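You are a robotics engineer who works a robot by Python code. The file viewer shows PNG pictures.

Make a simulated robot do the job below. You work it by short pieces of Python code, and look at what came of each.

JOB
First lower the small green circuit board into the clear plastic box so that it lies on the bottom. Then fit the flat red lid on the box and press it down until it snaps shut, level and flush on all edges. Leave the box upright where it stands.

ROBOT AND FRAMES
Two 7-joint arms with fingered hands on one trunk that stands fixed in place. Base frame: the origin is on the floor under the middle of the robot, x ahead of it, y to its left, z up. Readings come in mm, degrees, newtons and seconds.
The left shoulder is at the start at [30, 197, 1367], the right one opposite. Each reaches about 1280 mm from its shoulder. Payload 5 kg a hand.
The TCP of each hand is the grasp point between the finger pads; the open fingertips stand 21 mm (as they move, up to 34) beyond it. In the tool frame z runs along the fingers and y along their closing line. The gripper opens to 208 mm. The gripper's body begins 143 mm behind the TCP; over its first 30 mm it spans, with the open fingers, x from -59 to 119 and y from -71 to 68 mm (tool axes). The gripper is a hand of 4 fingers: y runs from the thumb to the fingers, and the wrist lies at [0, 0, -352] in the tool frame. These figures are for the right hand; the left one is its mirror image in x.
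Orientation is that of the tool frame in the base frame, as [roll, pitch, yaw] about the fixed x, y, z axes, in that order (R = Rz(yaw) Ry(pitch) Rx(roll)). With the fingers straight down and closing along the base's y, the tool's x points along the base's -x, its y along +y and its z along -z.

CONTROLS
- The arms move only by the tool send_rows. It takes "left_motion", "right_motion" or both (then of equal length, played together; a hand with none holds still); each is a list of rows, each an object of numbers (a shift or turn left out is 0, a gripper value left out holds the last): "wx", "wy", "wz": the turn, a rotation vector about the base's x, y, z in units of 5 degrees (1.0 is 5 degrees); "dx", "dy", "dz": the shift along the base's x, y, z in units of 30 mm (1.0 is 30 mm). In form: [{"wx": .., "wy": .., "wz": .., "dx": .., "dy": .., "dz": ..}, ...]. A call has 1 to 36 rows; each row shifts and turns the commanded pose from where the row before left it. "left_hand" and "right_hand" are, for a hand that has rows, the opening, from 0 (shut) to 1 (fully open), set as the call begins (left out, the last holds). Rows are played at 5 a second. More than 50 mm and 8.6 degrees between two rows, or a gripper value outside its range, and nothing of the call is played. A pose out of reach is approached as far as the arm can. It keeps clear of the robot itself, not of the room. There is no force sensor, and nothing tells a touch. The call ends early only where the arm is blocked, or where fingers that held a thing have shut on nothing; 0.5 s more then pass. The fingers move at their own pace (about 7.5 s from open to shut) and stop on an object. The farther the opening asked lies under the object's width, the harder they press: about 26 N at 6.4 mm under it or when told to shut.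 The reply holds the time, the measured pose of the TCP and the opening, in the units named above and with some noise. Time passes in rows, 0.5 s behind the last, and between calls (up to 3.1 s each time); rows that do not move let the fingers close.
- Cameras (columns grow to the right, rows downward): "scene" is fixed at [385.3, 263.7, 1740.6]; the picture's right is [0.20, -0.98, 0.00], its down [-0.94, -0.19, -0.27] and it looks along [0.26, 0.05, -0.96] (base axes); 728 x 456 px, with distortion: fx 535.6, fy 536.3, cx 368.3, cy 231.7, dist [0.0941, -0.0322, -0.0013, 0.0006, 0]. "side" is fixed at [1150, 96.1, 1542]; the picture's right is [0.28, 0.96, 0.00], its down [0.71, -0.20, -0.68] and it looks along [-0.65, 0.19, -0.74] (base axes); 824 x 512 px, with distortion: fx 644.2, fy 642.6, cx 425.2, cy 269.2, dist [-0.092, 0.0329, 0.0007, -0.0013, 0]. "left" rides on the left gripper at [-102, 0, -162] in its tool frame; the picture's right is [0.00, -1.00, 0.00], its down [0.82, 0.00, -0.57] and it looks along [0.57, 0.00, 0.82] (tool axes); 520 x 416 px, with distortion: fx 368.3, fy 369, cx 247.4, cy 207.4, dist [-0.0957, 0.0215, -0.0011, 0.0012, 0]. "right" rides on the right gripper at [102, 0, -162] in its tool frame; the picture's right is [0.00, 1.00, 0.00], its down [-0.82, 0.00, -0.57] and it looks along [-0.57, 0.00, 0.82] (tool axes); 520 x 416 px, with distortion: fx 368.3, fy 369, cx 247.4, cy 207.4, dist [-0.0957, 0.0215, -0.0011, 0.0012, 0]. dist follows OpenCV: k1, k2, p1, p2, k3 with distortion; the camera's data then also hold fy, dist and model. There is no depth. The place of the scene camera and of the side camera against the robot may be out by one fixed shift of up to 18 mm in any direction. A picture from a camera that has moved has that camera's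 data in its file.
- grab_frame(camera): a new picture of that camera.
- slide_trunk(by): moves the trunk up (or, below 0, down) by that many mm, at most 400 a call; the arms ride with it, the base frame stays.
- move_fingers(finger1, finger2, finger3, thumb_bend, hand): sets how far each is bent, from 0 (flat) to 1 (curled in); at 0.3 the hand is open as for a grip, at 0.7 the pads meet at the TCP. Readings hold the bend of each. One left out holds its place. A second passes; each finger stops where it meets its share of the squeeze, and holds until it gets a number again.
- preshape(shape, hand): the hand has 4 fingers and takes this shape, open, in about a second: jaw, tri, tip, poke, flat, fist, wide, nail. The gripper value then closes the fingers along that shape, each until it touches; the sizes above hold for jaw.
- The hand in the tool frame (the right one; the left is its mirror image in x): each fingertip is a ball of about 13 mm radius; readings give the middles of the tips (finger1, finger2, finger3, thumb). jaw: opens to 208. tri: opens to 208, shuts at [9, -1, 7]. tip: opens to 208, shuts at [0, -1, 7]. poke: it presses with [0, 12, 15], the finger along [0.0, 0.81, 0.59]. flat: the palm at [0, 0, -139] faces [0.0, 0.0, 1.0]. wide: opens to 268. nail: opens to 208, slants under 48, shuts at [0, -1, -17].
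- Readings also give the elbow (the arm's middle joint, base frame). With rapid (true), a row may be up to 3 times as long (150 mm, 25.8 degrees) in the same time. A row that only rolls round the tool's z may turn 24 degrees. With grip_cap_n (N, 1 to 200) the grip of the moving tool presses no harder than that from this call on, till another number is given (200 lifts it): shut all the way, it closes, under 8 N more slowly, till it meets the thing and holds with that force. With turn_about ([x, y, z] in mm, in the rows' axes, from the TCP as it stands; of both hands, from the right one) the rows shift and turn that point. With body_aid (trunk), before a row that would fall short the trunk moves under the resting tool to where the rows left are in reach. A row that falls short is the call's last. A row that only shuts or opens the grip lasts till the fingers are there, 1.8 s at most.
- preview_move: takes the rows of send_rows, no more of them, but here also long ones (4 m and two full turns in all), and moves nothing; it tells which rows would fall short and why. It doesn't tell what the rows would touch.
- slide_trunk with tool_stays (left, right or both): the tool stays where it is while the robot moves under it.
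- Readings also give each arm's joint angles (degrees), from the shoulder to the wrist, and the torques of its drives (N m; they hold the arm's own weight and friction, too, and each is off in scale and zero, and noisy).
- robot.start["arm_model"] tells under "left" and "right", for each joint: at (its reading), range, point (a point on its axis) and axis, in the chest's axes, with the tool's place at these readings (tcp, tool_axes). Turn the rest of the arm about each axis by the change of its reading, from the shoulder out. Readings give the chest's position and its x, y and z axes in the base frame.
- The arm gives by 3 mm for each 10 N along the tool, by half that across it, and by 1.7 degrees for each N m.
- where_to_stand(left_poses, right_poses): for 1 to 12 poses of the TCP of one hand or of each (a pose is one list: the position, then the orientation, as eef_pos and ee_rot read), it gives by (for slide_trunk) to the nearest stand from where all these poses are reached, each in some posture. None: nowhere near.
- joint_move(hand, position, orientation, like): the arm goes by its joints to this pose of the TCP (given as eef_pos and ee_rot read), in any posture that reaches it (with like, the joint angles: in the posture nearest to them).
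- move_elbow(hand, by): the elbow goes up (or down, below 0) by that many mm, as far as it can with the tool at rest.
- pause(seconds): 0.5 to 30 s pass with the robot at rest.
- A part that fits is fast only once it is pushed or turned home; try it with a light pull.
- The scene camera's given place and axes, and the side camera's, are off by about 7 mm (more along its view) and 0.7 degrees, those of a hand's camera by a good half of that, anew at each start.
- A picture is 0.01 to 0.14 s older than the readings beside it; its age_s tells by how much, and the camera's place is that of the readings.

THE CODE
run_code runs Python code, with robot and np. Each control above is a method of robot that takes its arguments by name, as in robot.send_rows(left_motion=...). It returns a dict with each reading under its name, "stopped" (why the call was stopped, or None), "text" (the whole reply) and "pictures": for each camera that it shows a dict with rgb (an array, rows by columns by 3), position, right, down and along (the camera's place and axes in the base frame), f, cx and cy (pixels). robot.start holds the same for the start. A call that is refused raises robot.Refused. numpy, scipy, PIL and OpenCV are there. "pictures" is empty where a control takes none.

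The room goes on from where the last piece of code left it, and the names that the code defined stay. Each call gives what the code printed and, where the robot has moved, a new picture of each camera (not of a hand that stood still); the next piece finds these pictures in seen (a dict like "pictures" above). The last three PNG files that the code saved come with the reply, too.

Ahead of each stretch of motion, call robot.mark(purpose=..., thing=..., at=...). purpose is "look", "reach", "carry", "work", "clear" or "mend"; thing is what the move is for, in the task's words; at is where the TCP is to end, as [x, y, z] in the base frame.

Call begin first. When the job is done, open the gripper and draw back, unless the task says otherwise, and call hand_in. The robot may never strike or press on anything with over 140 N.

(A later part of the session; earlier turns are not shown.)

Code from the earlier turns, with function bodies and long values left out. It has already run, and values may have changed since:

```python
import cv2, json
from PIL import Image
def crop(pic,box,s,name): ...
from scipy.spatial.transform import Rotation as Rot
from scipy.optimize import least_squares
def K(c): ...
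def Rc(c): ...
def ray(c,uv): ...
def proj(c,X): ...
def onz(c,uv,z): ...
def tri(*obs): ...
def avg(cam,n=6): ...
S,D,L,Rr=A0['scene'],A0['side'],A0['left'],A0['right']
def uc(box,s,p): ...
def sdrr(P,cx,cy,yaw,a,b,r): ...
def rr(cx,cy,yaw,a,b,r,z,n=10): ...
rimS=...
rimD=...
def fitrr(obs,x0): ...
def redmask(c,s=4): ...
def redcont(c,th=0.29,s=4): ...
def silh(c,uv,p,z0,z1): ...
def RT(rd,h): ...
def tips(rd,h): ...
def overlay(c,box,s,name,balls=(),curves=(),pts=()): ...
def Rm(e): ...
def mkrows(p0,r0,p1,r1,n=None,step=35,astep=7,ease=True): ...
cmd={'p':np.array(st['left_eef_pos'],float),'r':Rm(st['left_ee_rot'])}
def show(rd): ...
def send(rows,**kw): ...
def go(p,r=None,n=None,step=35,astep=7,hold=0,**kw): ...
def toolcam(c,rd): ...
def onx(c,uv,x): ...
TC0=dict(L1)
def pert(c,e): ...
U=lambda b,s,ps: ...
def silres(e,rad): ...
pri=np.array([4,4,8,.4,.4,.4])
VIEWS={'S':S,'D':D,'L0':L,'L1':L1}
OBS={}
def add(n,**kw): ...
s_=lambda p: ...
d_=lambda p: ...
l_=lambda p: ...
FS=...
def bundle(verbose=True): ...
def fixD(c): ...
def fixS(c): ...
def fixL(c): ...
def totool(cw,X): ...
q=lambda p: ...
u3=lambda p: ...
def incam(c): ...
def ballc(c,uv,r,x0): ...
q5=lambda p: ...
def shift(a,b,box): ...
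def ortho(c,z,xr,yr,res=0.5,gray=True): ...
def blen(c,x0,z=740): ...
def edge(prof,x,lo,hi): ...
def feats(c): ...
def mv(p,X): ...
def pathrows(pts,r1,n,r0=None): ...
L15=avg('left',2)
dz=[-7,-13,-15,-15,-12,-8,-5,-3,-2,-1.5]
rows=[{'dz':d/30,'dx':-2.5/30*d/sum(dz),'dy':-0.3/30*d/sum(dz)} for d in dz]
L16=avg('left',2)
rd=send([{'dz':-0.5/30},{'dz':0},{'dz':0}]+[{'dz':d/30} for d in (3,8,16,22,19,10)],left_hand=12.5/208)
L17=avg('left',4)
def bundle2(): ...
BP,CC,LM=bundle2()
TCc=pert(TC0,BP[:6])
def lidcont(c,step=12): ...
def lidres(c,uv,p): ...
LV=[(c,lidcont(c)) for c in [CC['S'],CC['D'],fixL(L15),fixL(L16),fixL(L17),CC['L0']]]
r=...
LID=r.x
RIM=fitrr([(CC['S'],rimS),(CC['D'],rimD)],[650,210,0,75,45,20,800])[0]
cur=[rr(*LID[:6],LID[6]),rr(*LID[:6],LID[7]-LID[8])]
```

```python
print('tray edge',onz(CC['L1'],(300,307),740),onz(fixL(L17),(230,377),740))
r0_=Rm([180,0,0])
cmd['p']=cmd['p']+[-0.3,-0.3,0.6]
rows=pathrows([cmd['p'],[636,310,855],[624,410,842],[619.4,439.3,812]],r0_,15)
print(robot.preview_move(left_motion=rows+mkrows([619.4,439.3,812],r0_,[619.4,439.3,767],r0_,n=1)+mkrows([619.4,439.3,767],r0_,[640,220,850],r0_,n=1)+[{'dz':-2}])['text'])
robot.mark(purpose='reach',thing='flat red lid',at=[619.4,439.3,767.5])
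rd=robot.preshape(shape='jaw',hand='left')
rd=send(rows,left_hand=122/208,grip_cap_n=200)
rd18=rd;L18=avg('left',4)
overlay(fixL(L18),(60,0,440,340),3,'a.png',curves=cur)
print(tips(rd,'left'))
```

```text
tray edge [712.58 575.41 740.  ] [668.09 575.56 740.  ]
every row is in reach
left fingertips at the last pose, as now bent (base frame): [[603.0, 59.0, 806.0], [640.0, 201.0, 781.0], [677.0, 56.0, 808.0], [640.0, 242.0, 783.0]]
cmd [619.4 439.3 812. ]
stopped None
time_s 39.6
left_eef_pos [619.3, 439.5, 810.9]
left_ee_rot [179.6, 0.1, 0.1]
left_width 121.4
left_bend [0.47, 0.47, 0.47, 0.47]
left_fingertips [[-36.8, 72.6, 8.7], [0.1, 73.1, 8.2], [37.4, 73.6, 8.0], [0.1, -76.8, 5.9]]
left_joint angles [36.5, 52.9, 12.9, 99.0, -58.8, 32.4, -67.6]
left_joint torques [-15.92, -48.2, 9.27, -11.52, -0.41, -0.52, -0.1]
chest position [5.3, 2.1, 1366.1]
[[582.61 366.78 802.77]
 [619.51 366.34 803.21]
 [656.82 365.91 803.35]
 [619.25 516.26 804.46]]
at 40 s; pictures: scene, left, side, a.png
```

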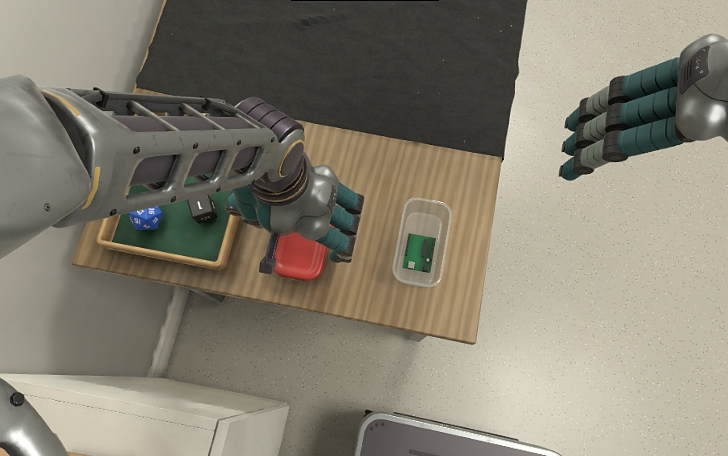

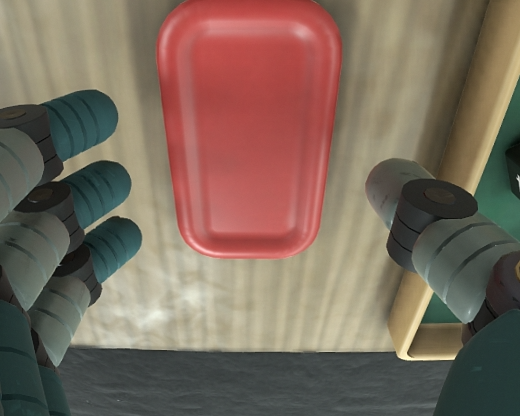

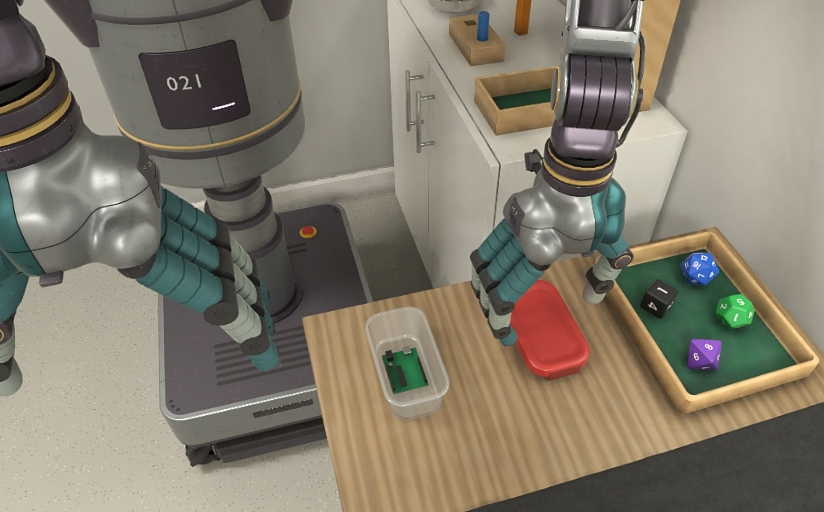

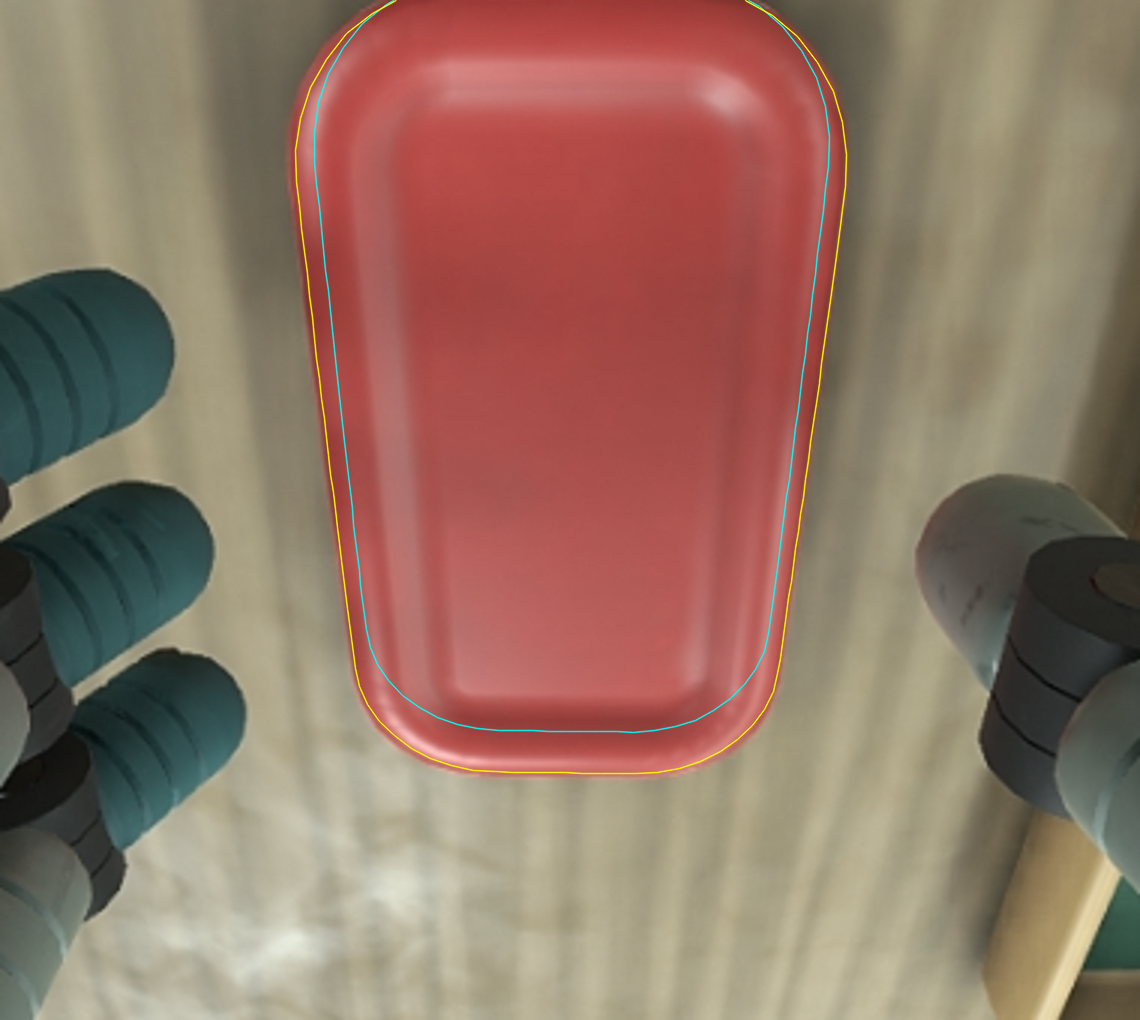

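```python
S18=avg('scene',4);D18=avg('side',4)
print('box moved?',shift(S,S18,(395,192,460,225)),shift(S,S18,(388,274,448,292)),shift(D,D18,(360,302,440,345)),shift(D,D18,(380,395,455,422)))
c18=fixL(L18);u18=lidcont(c18)
r=least_squares(lambda p:lidres(c18,u18,np.r_[p,LID[3:]]),LID[:3],loss='soft_l1',f_scale=0.5);print(r.x)
rd=go([619.3,438.6,768.3],Rot.from_rotvec([0.2,0,0],degrees=True)*cmd['r'],n=4,left_hand=110/208)
print(tips(rd,'left'))
rd19=rd;L19=avg('left',3)
rd=send([{'dx':0}]*3,left_hand=0,grip_cap_n=20)
rd20=rd;L20=avg('left',3)
print(tips(rd,'left'))
overlay(fixL(L20),(60,0,440,340),3,'a.png',curves=cur)
```

```text
box moved? [-0.01  0.03  0.99] [-0.04  0.19  0.95] [-0.09 -0.09  0.99] [0.01 0.03 0.99]
[618.93 438.82   0.28]
cmd [619.3 438.6 768.3]
stopped None
time_s 41.2
left_eef_pos [618.5, 439.4, 767.9]
left_ee_rot [-179.8, -0.1, -0.2]
left_width 110.2
left_bend [0.49, 0.49, 0.49, 0.49]
left_fingertips [[-36.9, 68.0, 7.8], [0.0, 68.7, 8.2], [37.6, 68.1, 7.8], [-0.1, -69.8, 5.9]]
left_joint angles [35.2, 56.9, 10.0, 97.0, -61.4, 29.4, -65.4]
left_joint torques [-15.99, -47.66, 8.04, -10.81, -0.34, -0.36, 0.02]
chest position [5.4, 2.1, 1366.1]
[[581.38 371.56 759.8 ]
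 [618.28 370.73 759.46]
 [655.88 371.2  759.93]
 [618.65 509.22 762.24]]
cmd [619.3 438.6 768.3]
stopped None
time_s 42.9
left_eef_pos [618.7, 439.2, 768.1]
left_ee_rot [-179.8, -0.2, -0.2]
left_width 92.2
left_bend [0.52, 0.52, 0.52, 0.52]
left_fingertips [[-36.5, 59.1, 9.2], [-0.1, 58.9, 8.3], [37.1, 58.7, 8.2], [0.8, -61.8, 5.0]]
left_joint angles [35.2, 56.9, 9.9, 97.0, -61.5, 29.4, -65.3]
left_joint torques [-16.15, -48.07, 8.49, -10.68, -0.29, -0.42, 0.0]
chest position [5.4, 2.0, 1366.1]
[[582.03 380.26 758.57]
 [618.42 380.33 759.59]
 [655.62 380.4  759.82]
 [619.73 501.01 763.32]]
at 43 s; pictures: scene, left, side, a.png
```

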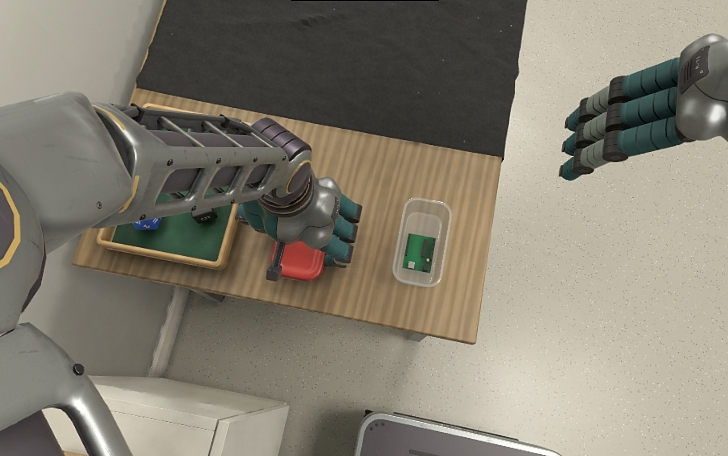

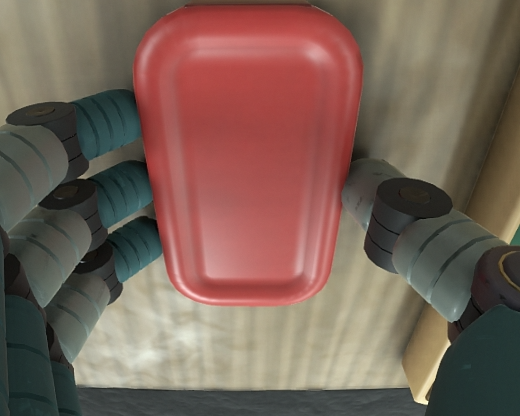

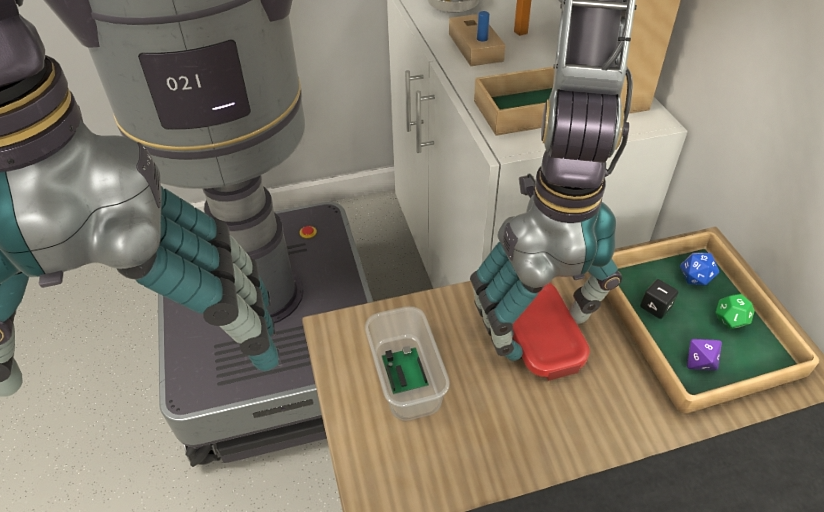

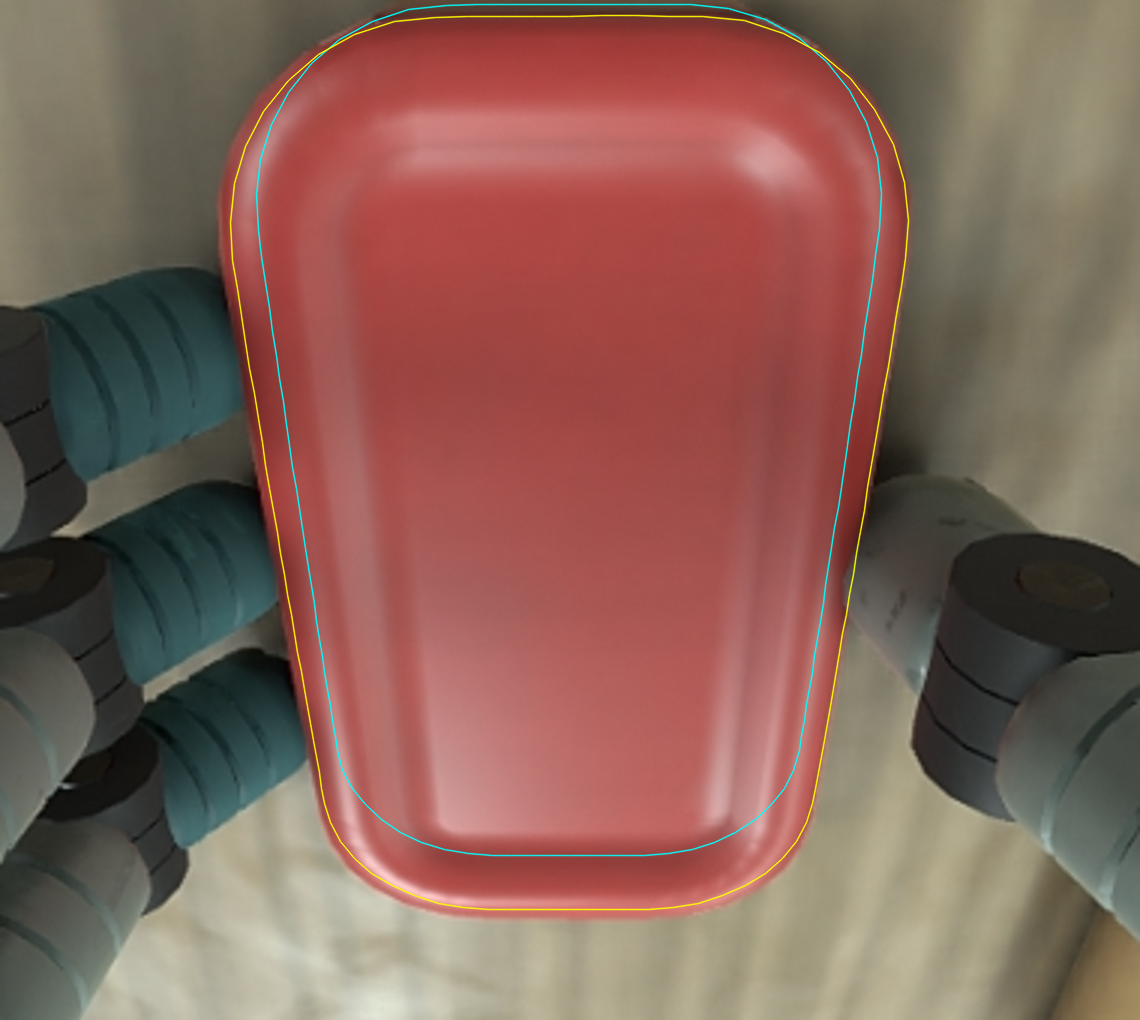

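```python
robot.mark(purpose='carry',thing='flat red lid',at=[640,219.7,808])
rd=send([{'dz':d/30,'dy':-d*0.3/30*(i>1)} for i,d in enumerate((3,7,10,8))])
L21=avg('left',1)
sh=[shift(L20,L21,b) for b in [(165,40,215,80),(285,35,335,80),(195,255,235,298),(275,250,315,295)]];print(sh)
def lidtool(c):
    uv=lidcont(c,8);uv=uv[(uv[:,1]>14)&~((uv[:,0]>330)&(uv[:,1]>150)&(uv[:,1]<215))];return uv
from scipy.spatial import cKDTree
dd=cKDTree(redcont(L20,0.2)).query(lidtool(L21))[0];print(np.median(dd),np.percentile(dd,90))
if rd['stopped'] is None and rd['left_width']>90 and np.percentile(dd,90)<4:
    rd=send(pathrows([cmd['p'],[623,395,836],[629,330,851],[638,245,851],[640,219.3,842]],Rot.from_rotvec([0,0,0.3],degrees=True)*cmd['r'],12))
    rd22=rd;L22=avg('left',4);D22=avg('side',4)
    crop(D22,(340,250,480,430),7,'a.png')
```

```text
cmd [619.3 433.2 796.3]
stopped None
time_s 44.2
left_eef_pos [618.3, 433.3, 795.7]
left_ee_rot [-180.0, 0.3, -0.2]
left_width 91.6
left_bend [0.52, 0.52, 0.52, 0.52]
left_fingertips [[-36.5, 59.1, 9.2], [-0.1, 58.9, 8.3], [37.1, 58.7, 8.2], [0.8, -61.8, 5.0]]
left_joint angles [34.9, 54.3, 11.1, 98.7, -59.9, 31.1, -66.0]
left_joint torques [-15.65, -47.61, 10.07, -11.42, -0.29, -0.32, 0.0]
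chest position [5.4, 1.9, 1366.1]
[array([-0.22, -0.07,  1.  ]), array([-0.46, -0.15,  1.  ]), array([-0.21, -0.21,  1.  ]), array([-0.23,  0.  ,  1.  ])]
0.25 0.5590169943749475
cmd [640.  219.3 842. ]
stopped None
time_s 47.0
left_eef_pos [639.5, 219.7, 840.7]
left_ee_rot [179.9, 0.1, -0.1]
left_width 91.6
left_bend [0.52, 0.52, 0.52, 0.52]
left_fingertips [[-36.5, 59.1, 9.2], [-0.1, 58.9, 8.3], [37.1, 58.7, 8.2], [0.8, -61.8, 5.0]]
left_joint angles [15.5, 54.7, 10.2, 104.9, -61.2, 32.4, -43.9]
left_joint torques [-17.26, -44.16, 9.65, -11.68, -0.33, -0.42, -0.03]
chest position [7.5, 0.5, 1366.1]
at 47 s; pictures: scene, left, side, a.png
```

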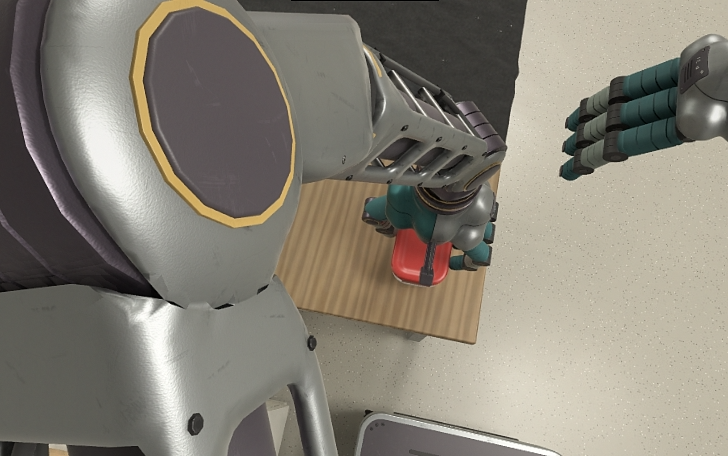

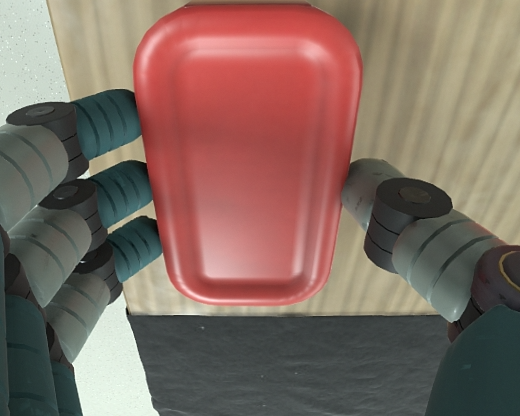

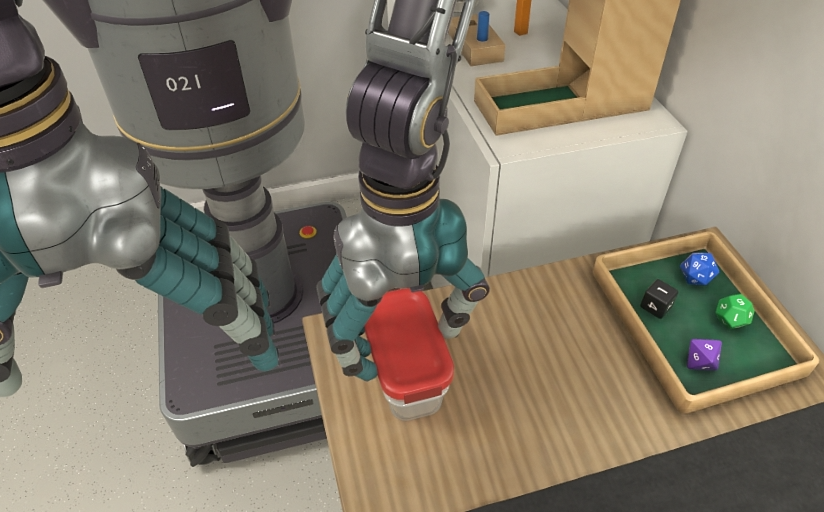

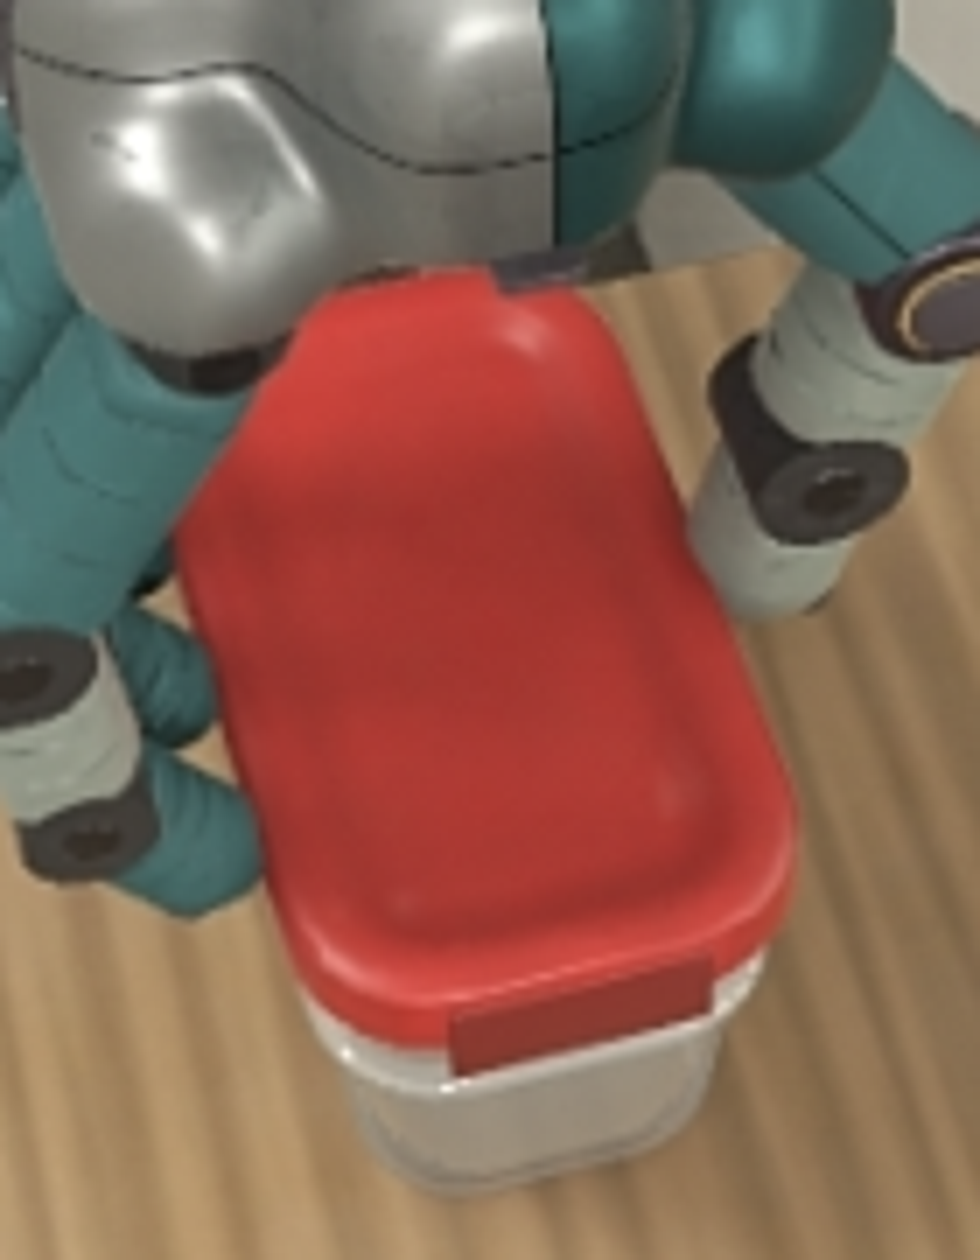

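```python
S22=avg('scene',4)
def lidfit(obs,x0,dz0,free_z=True):
    def P_(p): return np.r_[p[:3],LID[3:6],LID[6]+p[3],LID[7]+p[3],LID[8]]
    p=np.r_[x0,dz0]
    for th in (3,1.8,1.3):
        ob=[(c,uv[np.abs(lidres(c,uv,P_(p)))<th]) for c,uv in obs]
        r=least_squares(lambda p:np.concatenate([lidres(c,uv,P_(p)) for c,uv in ob]+[[(p[3]-dz0)*(0.01 if free_z else 100)]]),p,loss='soft_l1',f_scale=0.4);p=r.x
    return p,[len(uv) for c,uv in ob],np.std(r.fun)
Sx,Dx=fixS(S22),fixD(D22)
ref=lidfit([(CC['S'],lidcont(S,4)),(CC['D'],lidcont(D,4))],LID[:3],0);print('on table, fixed cams',ref)
def allred(c,th=0.3,s=4):
    m=(redmask(c,s)>th).astype(np.uint8);cs,_=cv2.findContours(m,cv2.RETR_EXTERNAL,cv2.CHAIN_APPROX_NONE)
    return (np.concatenate([k[:,0,:] for k in cs if cv2.contourArea(k)>1500])[::4]+0.5)/s-0.5
now=lidfit([(Sx,allred(S22)),(Dx,allred(D22))],[640,219.5,0],72.8);print('now fixed',now)
print('now hand',lidfit([(fixL(L22),lidtool(L22))],[640,219.5,0],73.5))
print('table hand',lidfit([(fixL(L19),lidtool(L19))],LID[:3],0.5))
print('rim',RIM)
p=now[0];cur2=[rr(*p[:3],*LID[3:6],LID[6]+p[3]),rr(*p[:3],*LID[3:6],LID[7]+p[3]-4),rr(*RIM)]
overlay(Sx,(380,215,465,295),12,'a.png',curves=cur2)
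overlay(Dx,(355,280,465,425),8,'b.png',curves=cur2)
# rim's outer and inner edge in the hand views
o17=U((60,40),4,[(238,290),(246,380),(262,480),(262,213),(320,165),(1345,290),(1335,370),(1318,480),(1320,212),(1260,168),(650,690),(750,691),(850,692)])
o16=U((0,40),3,[(188,400),(197,470),(222,550),(225,320),(1371,420),(1360,490),(1340,550),(1335,330),(450,778),(650,782),(850,785),(1050,786)])
for z in (798,799.5,801):
    for c,o in ((fixL(L17),o17),(fixL(L16),o16)):
        r=least_squares(lambda p:sdrr(onz(c,o,z),*p[:3],RIM[3]+p[3],RIM[4]+p[3],RIM[5]+p[3]),[640,220,0,2.5]);print(z,r.x,np.std(r.fun).round(2))
```

```text
on table, fixed cams (array([620.05, 439.1 ,   0.14,   0.03]), [205, 235], np.float64(0.42037512566955476))
now fixed (array([643.09, 219.48,   0.45,  76.01]), [111, 192], np.float64(0.40941440797452233))
now hand (array([638.79, 219.52,   0.19,  75.3 ]), [320], np.float64(0.43307700391424603))
table hand (array([617.72, 438.93,   0.17,   1.46]), [319], np.float64(0.44682884847030974))
rim [639.99 219.67   0.31  78.59  42.49  23.53 798.96]
798 [639.06 220.6    0.31   3.1 ] 0.41
798 [638.74 220.65   0.17   4.24] 0.33
799.5 [639.07 219.96   0.33   2.58] 0.39
799.5 [638.77 219.72   0.17   3.38] 0.28
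801 [639.08 219.32   0.35   2.07] 0.4
801 [638.79 218.78   0.17   2.53] 0.27
at 47 s; pictures: a.png, b.png
```

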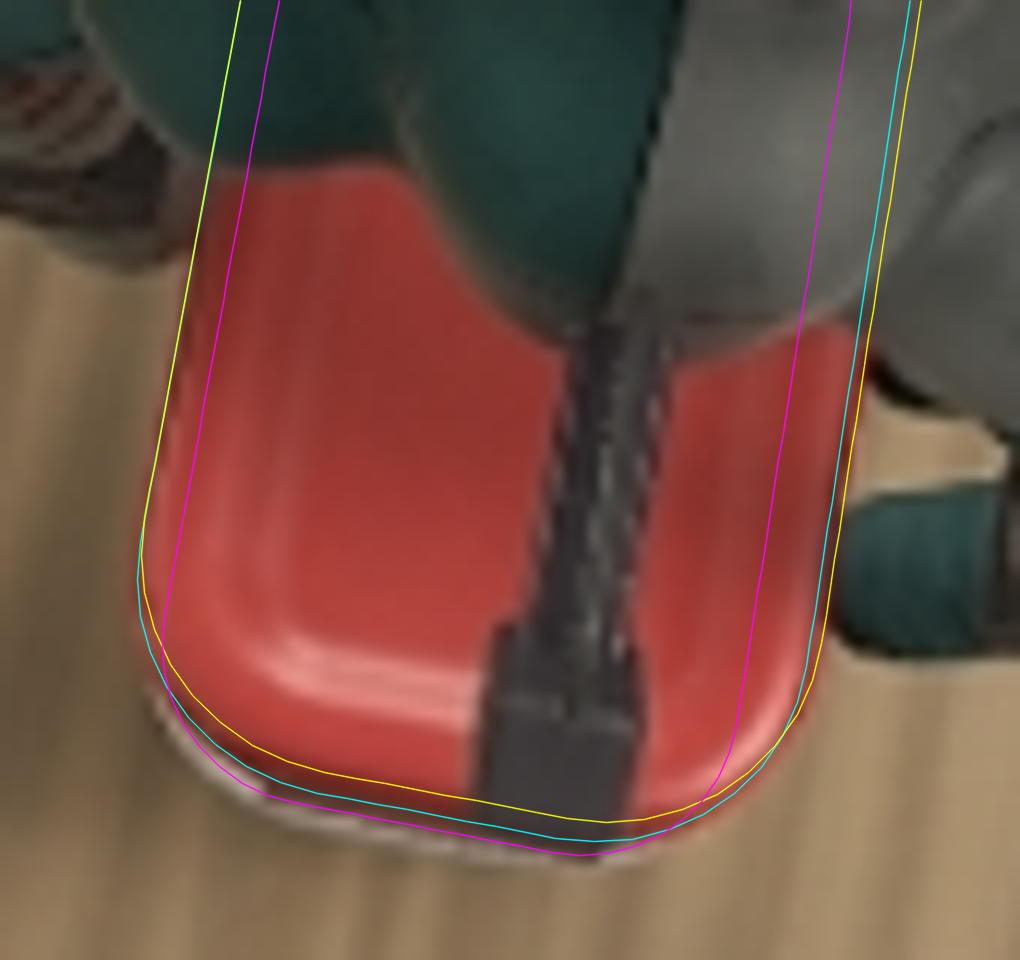

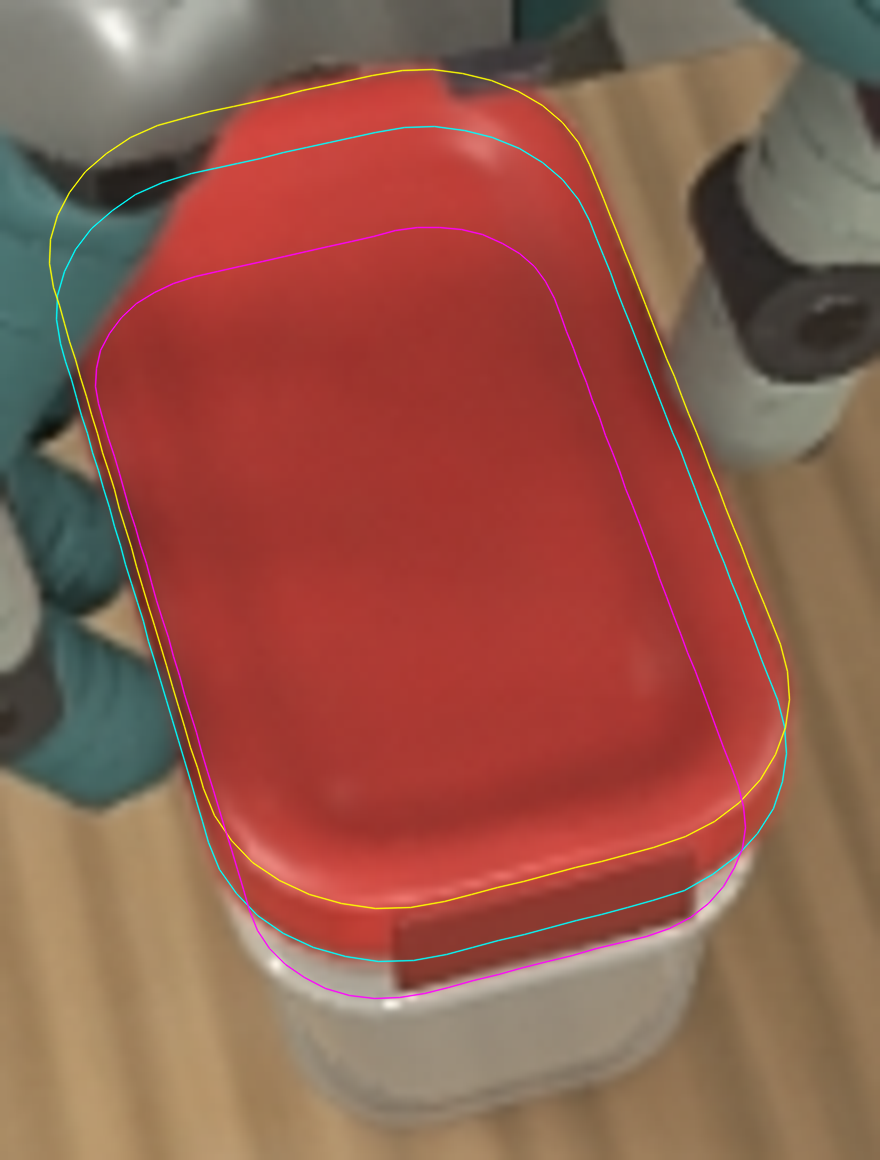

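```python
f0=onz(CC['D'],U((490,272),9,[(530,978),(803,903)]),740);print(f0,f0.mean(0))
for dz in (72.6,73.8,75):
    f1=onz(Dx,U((340,250),7,[(455,1076),(714,1012)]),740+dz);print(dz,f1.mean(0)-f0.mean(0),np.linalg.norm(f1[0]-f1[1]),np.linalg.norm(f0[0]-f0[1]))
    print('  S',lidfit([(Sx,allred(S22))],[640,219.5,0],dz,False)[0],' D',lidfit([(Dx,allred(D22))],[640,219.5,0],dz,False)[0])
print('table S',lidfit([(CC['S'],allred(S))],LID[:3],0,False)[0],'D',lidfit([(CC['D'],allred(D))],LID[:3],0,False)[0])
for c in (L15,L17): print(lidfit([(fixL(c),lidcont(c,4))],LID[:3],0,False)[0])
a=np.array(Image.fromarray(S22['rgb']).crop((382,245,458,295)).resize((912,600),Image.BICUBIC));b=np.array(Image.fromarray(S18['rgb']).crop((382,245,458,295)).resize((912,600),Image.BICUBIC))
Image.fromarray(np.vstack([a,b])).save('a.png')
R22=avg('right',3);crop(R22,(420,0,520,100),8,'b.png')
```

```text
[[704.41 416.01 740.  ]
 [703.94 464.88 740.  ]] [704.17 440.44 740.  ]
72.6 [  21.05 -219.82   72.6 ] 49.58942280630399 48.872460306160775
  S [643.84 219.12   0.22  72.6 ]  D [640.64 220.22   0.27  72.6 ]
73.8 [  21.76 -220.01   73.8 ] 49.50685828791279 48.872460306160775
  S [643.62 219.2    0.27  73.8 ]  D [641.42 219.97   0.31  73.8 ]
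75 [  22.47 -220.21   75.  ] 49.42429376952162 48.872460306160775
  S [643.41 219.28   0.32  75.  ]  D [642.21 219.74   0.35  75.  ]
table S [620.31 438.92  -0.07  -0.  ] D [620.07 439.24   0.25  -0.  ]
[619.46 438.97  -0.12  -0.  ]
[618.64 439.28  -0.09  -0.  ]
at 47 s; pictures: a.png, b.png
```

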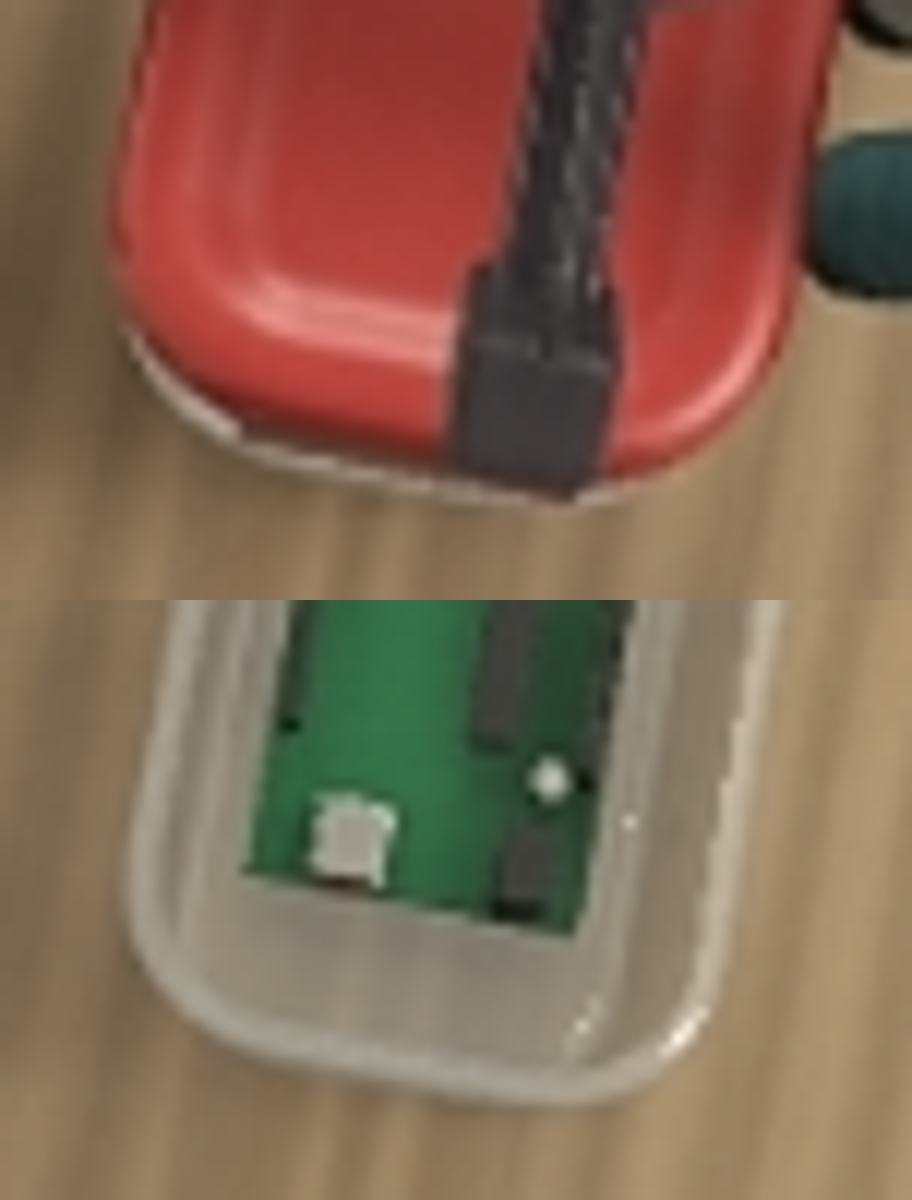

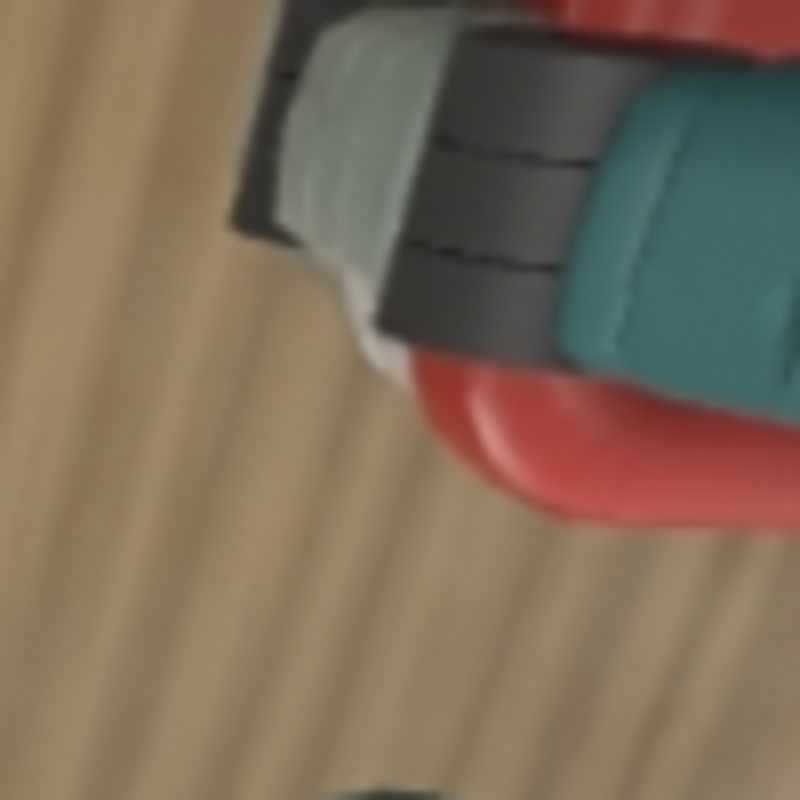

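```python
print('rim end',onz(Rr,U((300,0),5,[(900,253),(1000,258),(1060,260)]),799.5))
print('lid end',onz(R22,U((420,0),8,[(600,522),(700,526),(780,529)]),839.3))
print('cam shift',shift(Rr,R22,(340,110,430,160)),Rr['position'],R22['position'],onz(Rr,(400,139),740),onz(R22,(400,139),740))
print('near flap now',onz(Sx,U((382,245),12,[(236,438),(430,474)]),813.6),'on table',onz(CC['S'],U((262,182),10,[(195,948),(440,996)]),740))
print('rim outer S',onz(CC['S'],U((382,245),12,[(260,1063-600),(430,1095-600)]),799),'D',onz(CC['D'],U((355,300),9,[(500,955),(740,890)]),797))
```

```text
rim end [[721.69 194.76 799.5 ]
 [721.94 218.56 799.5 ]
 [721.86 232.92 799.5 ]]
lid end [[727.68 190.69 839.3 ]
 [727.71 204.52 839.3 ]
 [727.7  215.66 839.3 ]]
cam shift [0.46 0.68 1.  ] [ 641.5  -61.8 1217.4] [ 642.2  -62.4 1218.3] [856.59 153.8  740.  ] [856.29 153.07 740.  ]
near flap now [[558.19 243.58 813.6 ]
 [558.51 215.35 813.6 ]] on table [[537.48 464.2  740.  ]
 [537.47 417.26 740.  ]]
rim outer S [[558.07 239.19 799.  ]
 [558.29 214.08 799.  ]] D [[721.43 203.9  797.  ]
 [720.73 240.53 797.  ]]
at 47 s; pictures: none, as the robot has not moved
```

```python
LB=[(165,40,215,80),(285,35,335,80),(195,255,235,298),(275,250,315,295)]
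def lidslip(c):
    tc=dict(TCc);tc['rgb']=c['rgb'];uv=lidtool(c)
    # lid pose in the tool frame (x, y, z of its top, roll, pitch, yaw)
    def f(p):
        Rl=Rot.from_rotvec(p[3:],degrees=True).as_matrix()@np.diag([1,-1,-1.]);d=dict(tc)
        d['position']=Rl.T@(tc['position']-p[:3])
        for k in['right','down','along']:d[k]=Rl.T@tc[k]
        return lidres(d,uv,np.r_[0,0,0,LID[3:6],LID[6]-LID[7],0,LID[8]])
    return least_squares(f,np.zeros(6),loss='soft_l1',f_scale=0.5).x
def boxshift(d): return shift(D18,d,(388,408,442,422))
print('ref',lidslip(L20),lidslip(L22))
rd=send([{'dx':-1.2/30,'dy':0.2/30,'dz':-3/30},{'dx':-1.1/30,'dz':-4/30},{'dz':-4/30},{'dz':-4/30},{'dz':-3/30}])
rd23=rd;L23=avg('left',2);D23=avg('side',4);R23=avg('right',2);S23=avg('scene',3)
print(lidslip(L23),boxshift(D23))
print('lid D',lidfit([(fixD(D23),allred(D23))],[640,219.5,0],55.8,False)[0])
crop(D23,(350,330,470,430),9,'a.png');crop(R23,(420,0,520,100),8,'b.png');crop(S23,(382,245,458,295),12,'c.png')
```

```text
ref [ 0.93 -0.66 -1.81 -0.01 -0.94 -0.08] [ 1.   -0.59 -1.41 -0.14 -0.87 -0.  ]
cmd [637.7 219.5 824. ]
stopped None
time_s 48.5
left_eef_pos [637.3, 219.3, 822.0]
left_ee_rot [-179.6, -0.1, 0.3]
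left_width 91.6
left_bend [0.52, 0.52, 0.52, 0.52]
left_fingertips [[-36.5, 59.1, 9.2], [-0.1, 58.9, 8.3], [37.1, 58.7, 8.2], [0.8, -61.8, 5.0]]
left_joint angles [15.4, 56.4, 9.5, 104.7, -64.1, 31.3, -40.7]
left_joint torques [-16.52, -43.82, 9.4, -10.28, -0.33, -0.26, -0.03]
chest position [7.5, 0.8, 1366.4]
[ 0.97 -0.63 -1.45 -0.21 -0.87 -0.01] [0.02 0.55 0.86]
lid D [639.2  220.12   0.89  55.8 ]
at 48 s; pictures: scene, left, side, a.png, b.png, c.png
```

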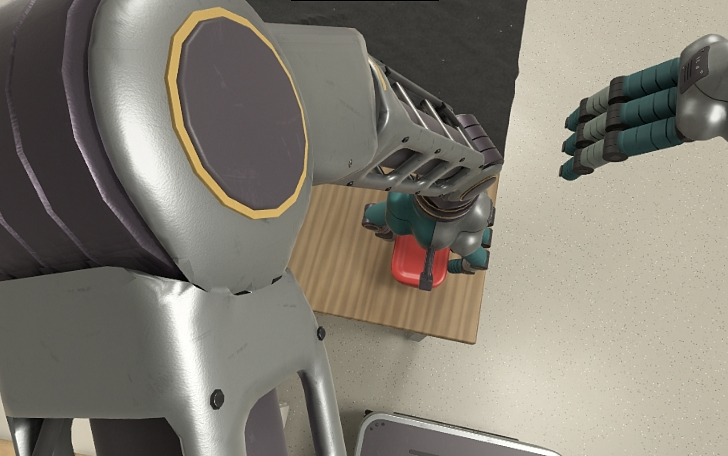

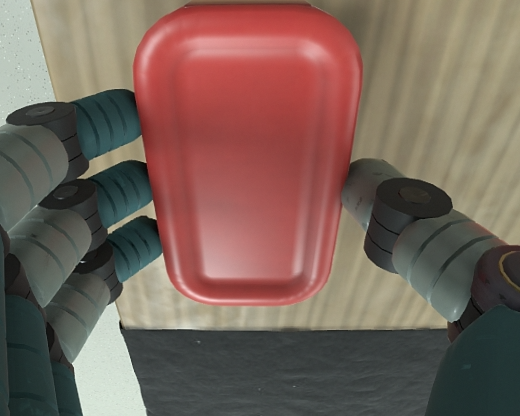

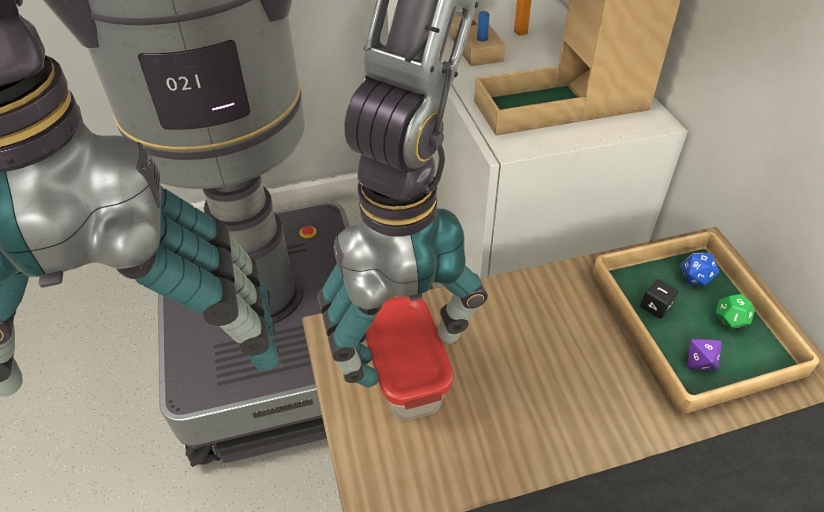

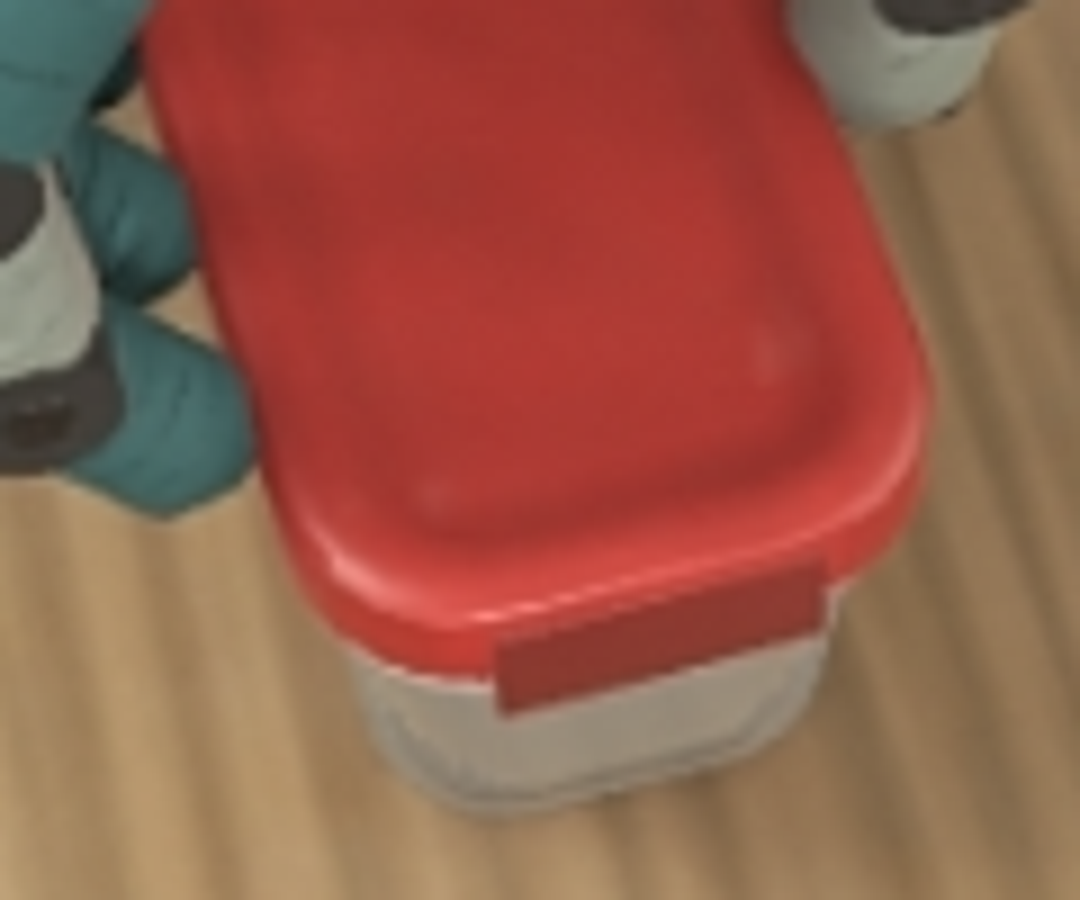

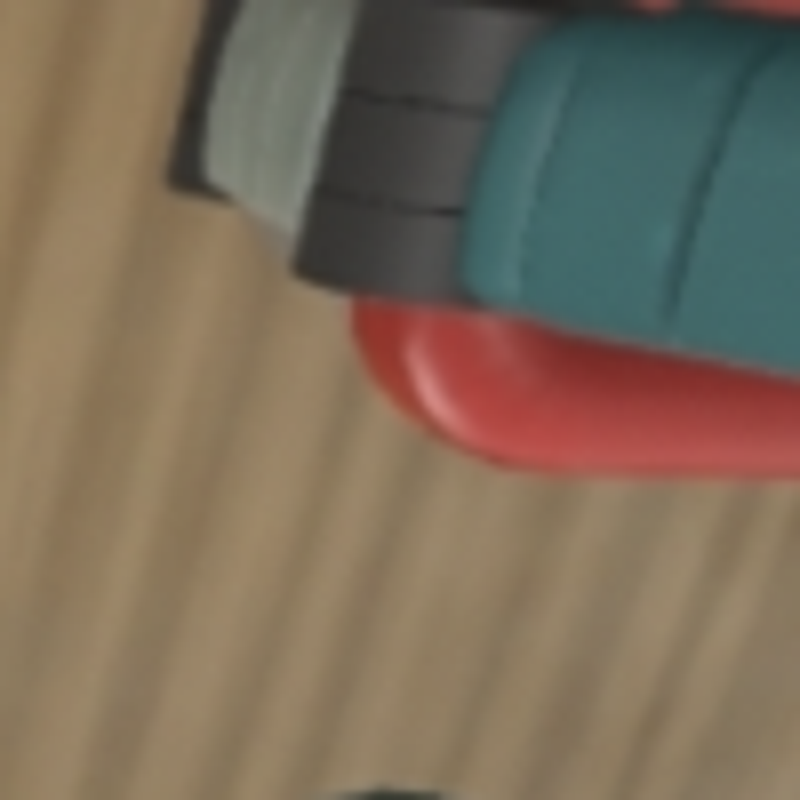

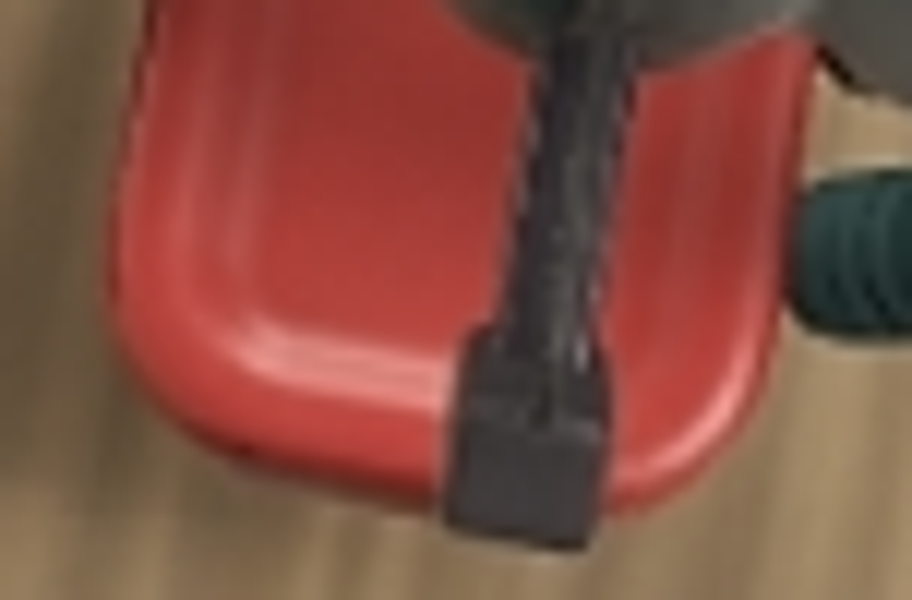

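```python
robot.mark(purpose='work',thing='flat red lid',at=[637.5,219.5,803])
rd=send([{'dz':-3/30,'wz':-0.35/5,'wx':-0.2/5},{'dz':-3.5/30},{'dz':-3.5/30},{'dz':-3/30},{'dz':-2/30}],grip_cap_n=30)
rd24=rd;L24=avg('left',2);D24=avg('side',4)
print(lidslip(L24),boxshift(D24))
def flapz(d,pts):
    return None
print('lid D',lidfit([(fixD(D24),allred(D24))],[640,219.5,0],rd['left_eef_pos'][2]-766.3,False)[0])
crop(D24,(350,330,470,430),9,'a.png')
```

```text
cmd [637.7 219.5 809. ]
stopped None
time_s 49.8
left_eef_pos [638.1, 218.7, 808.7]
left_ee_rot [179.8, -0.1, -0.1]
left_width 91.4
left_bend [0.52, 0.53, 0.53, 0.52]
left_fingertips [[-37.1, 57.6, 8.2], [-0.3, 57.2, 8.0], [36.4, 57.3, 7.8], [0.8, -61.8, 5.0]]
left_joint angles [15.7, 57.8, 9.1, 104.0, -64.7, 30.3, -41.1]
left_joint torques [-16.45, -41.99, 8.47, -10.17, -0.51, -0.61, -0.08]
chest position [7.2, 0.5, 1366.4]
[ 0.94 -0.84 -1.79 -0.07 -0.84 -0.03] [0.93 2.85 0.41]
lid D [639.35 219.45   0.33  42.4 ]
at 50 s; pictures: scene, left, side, a.png
```

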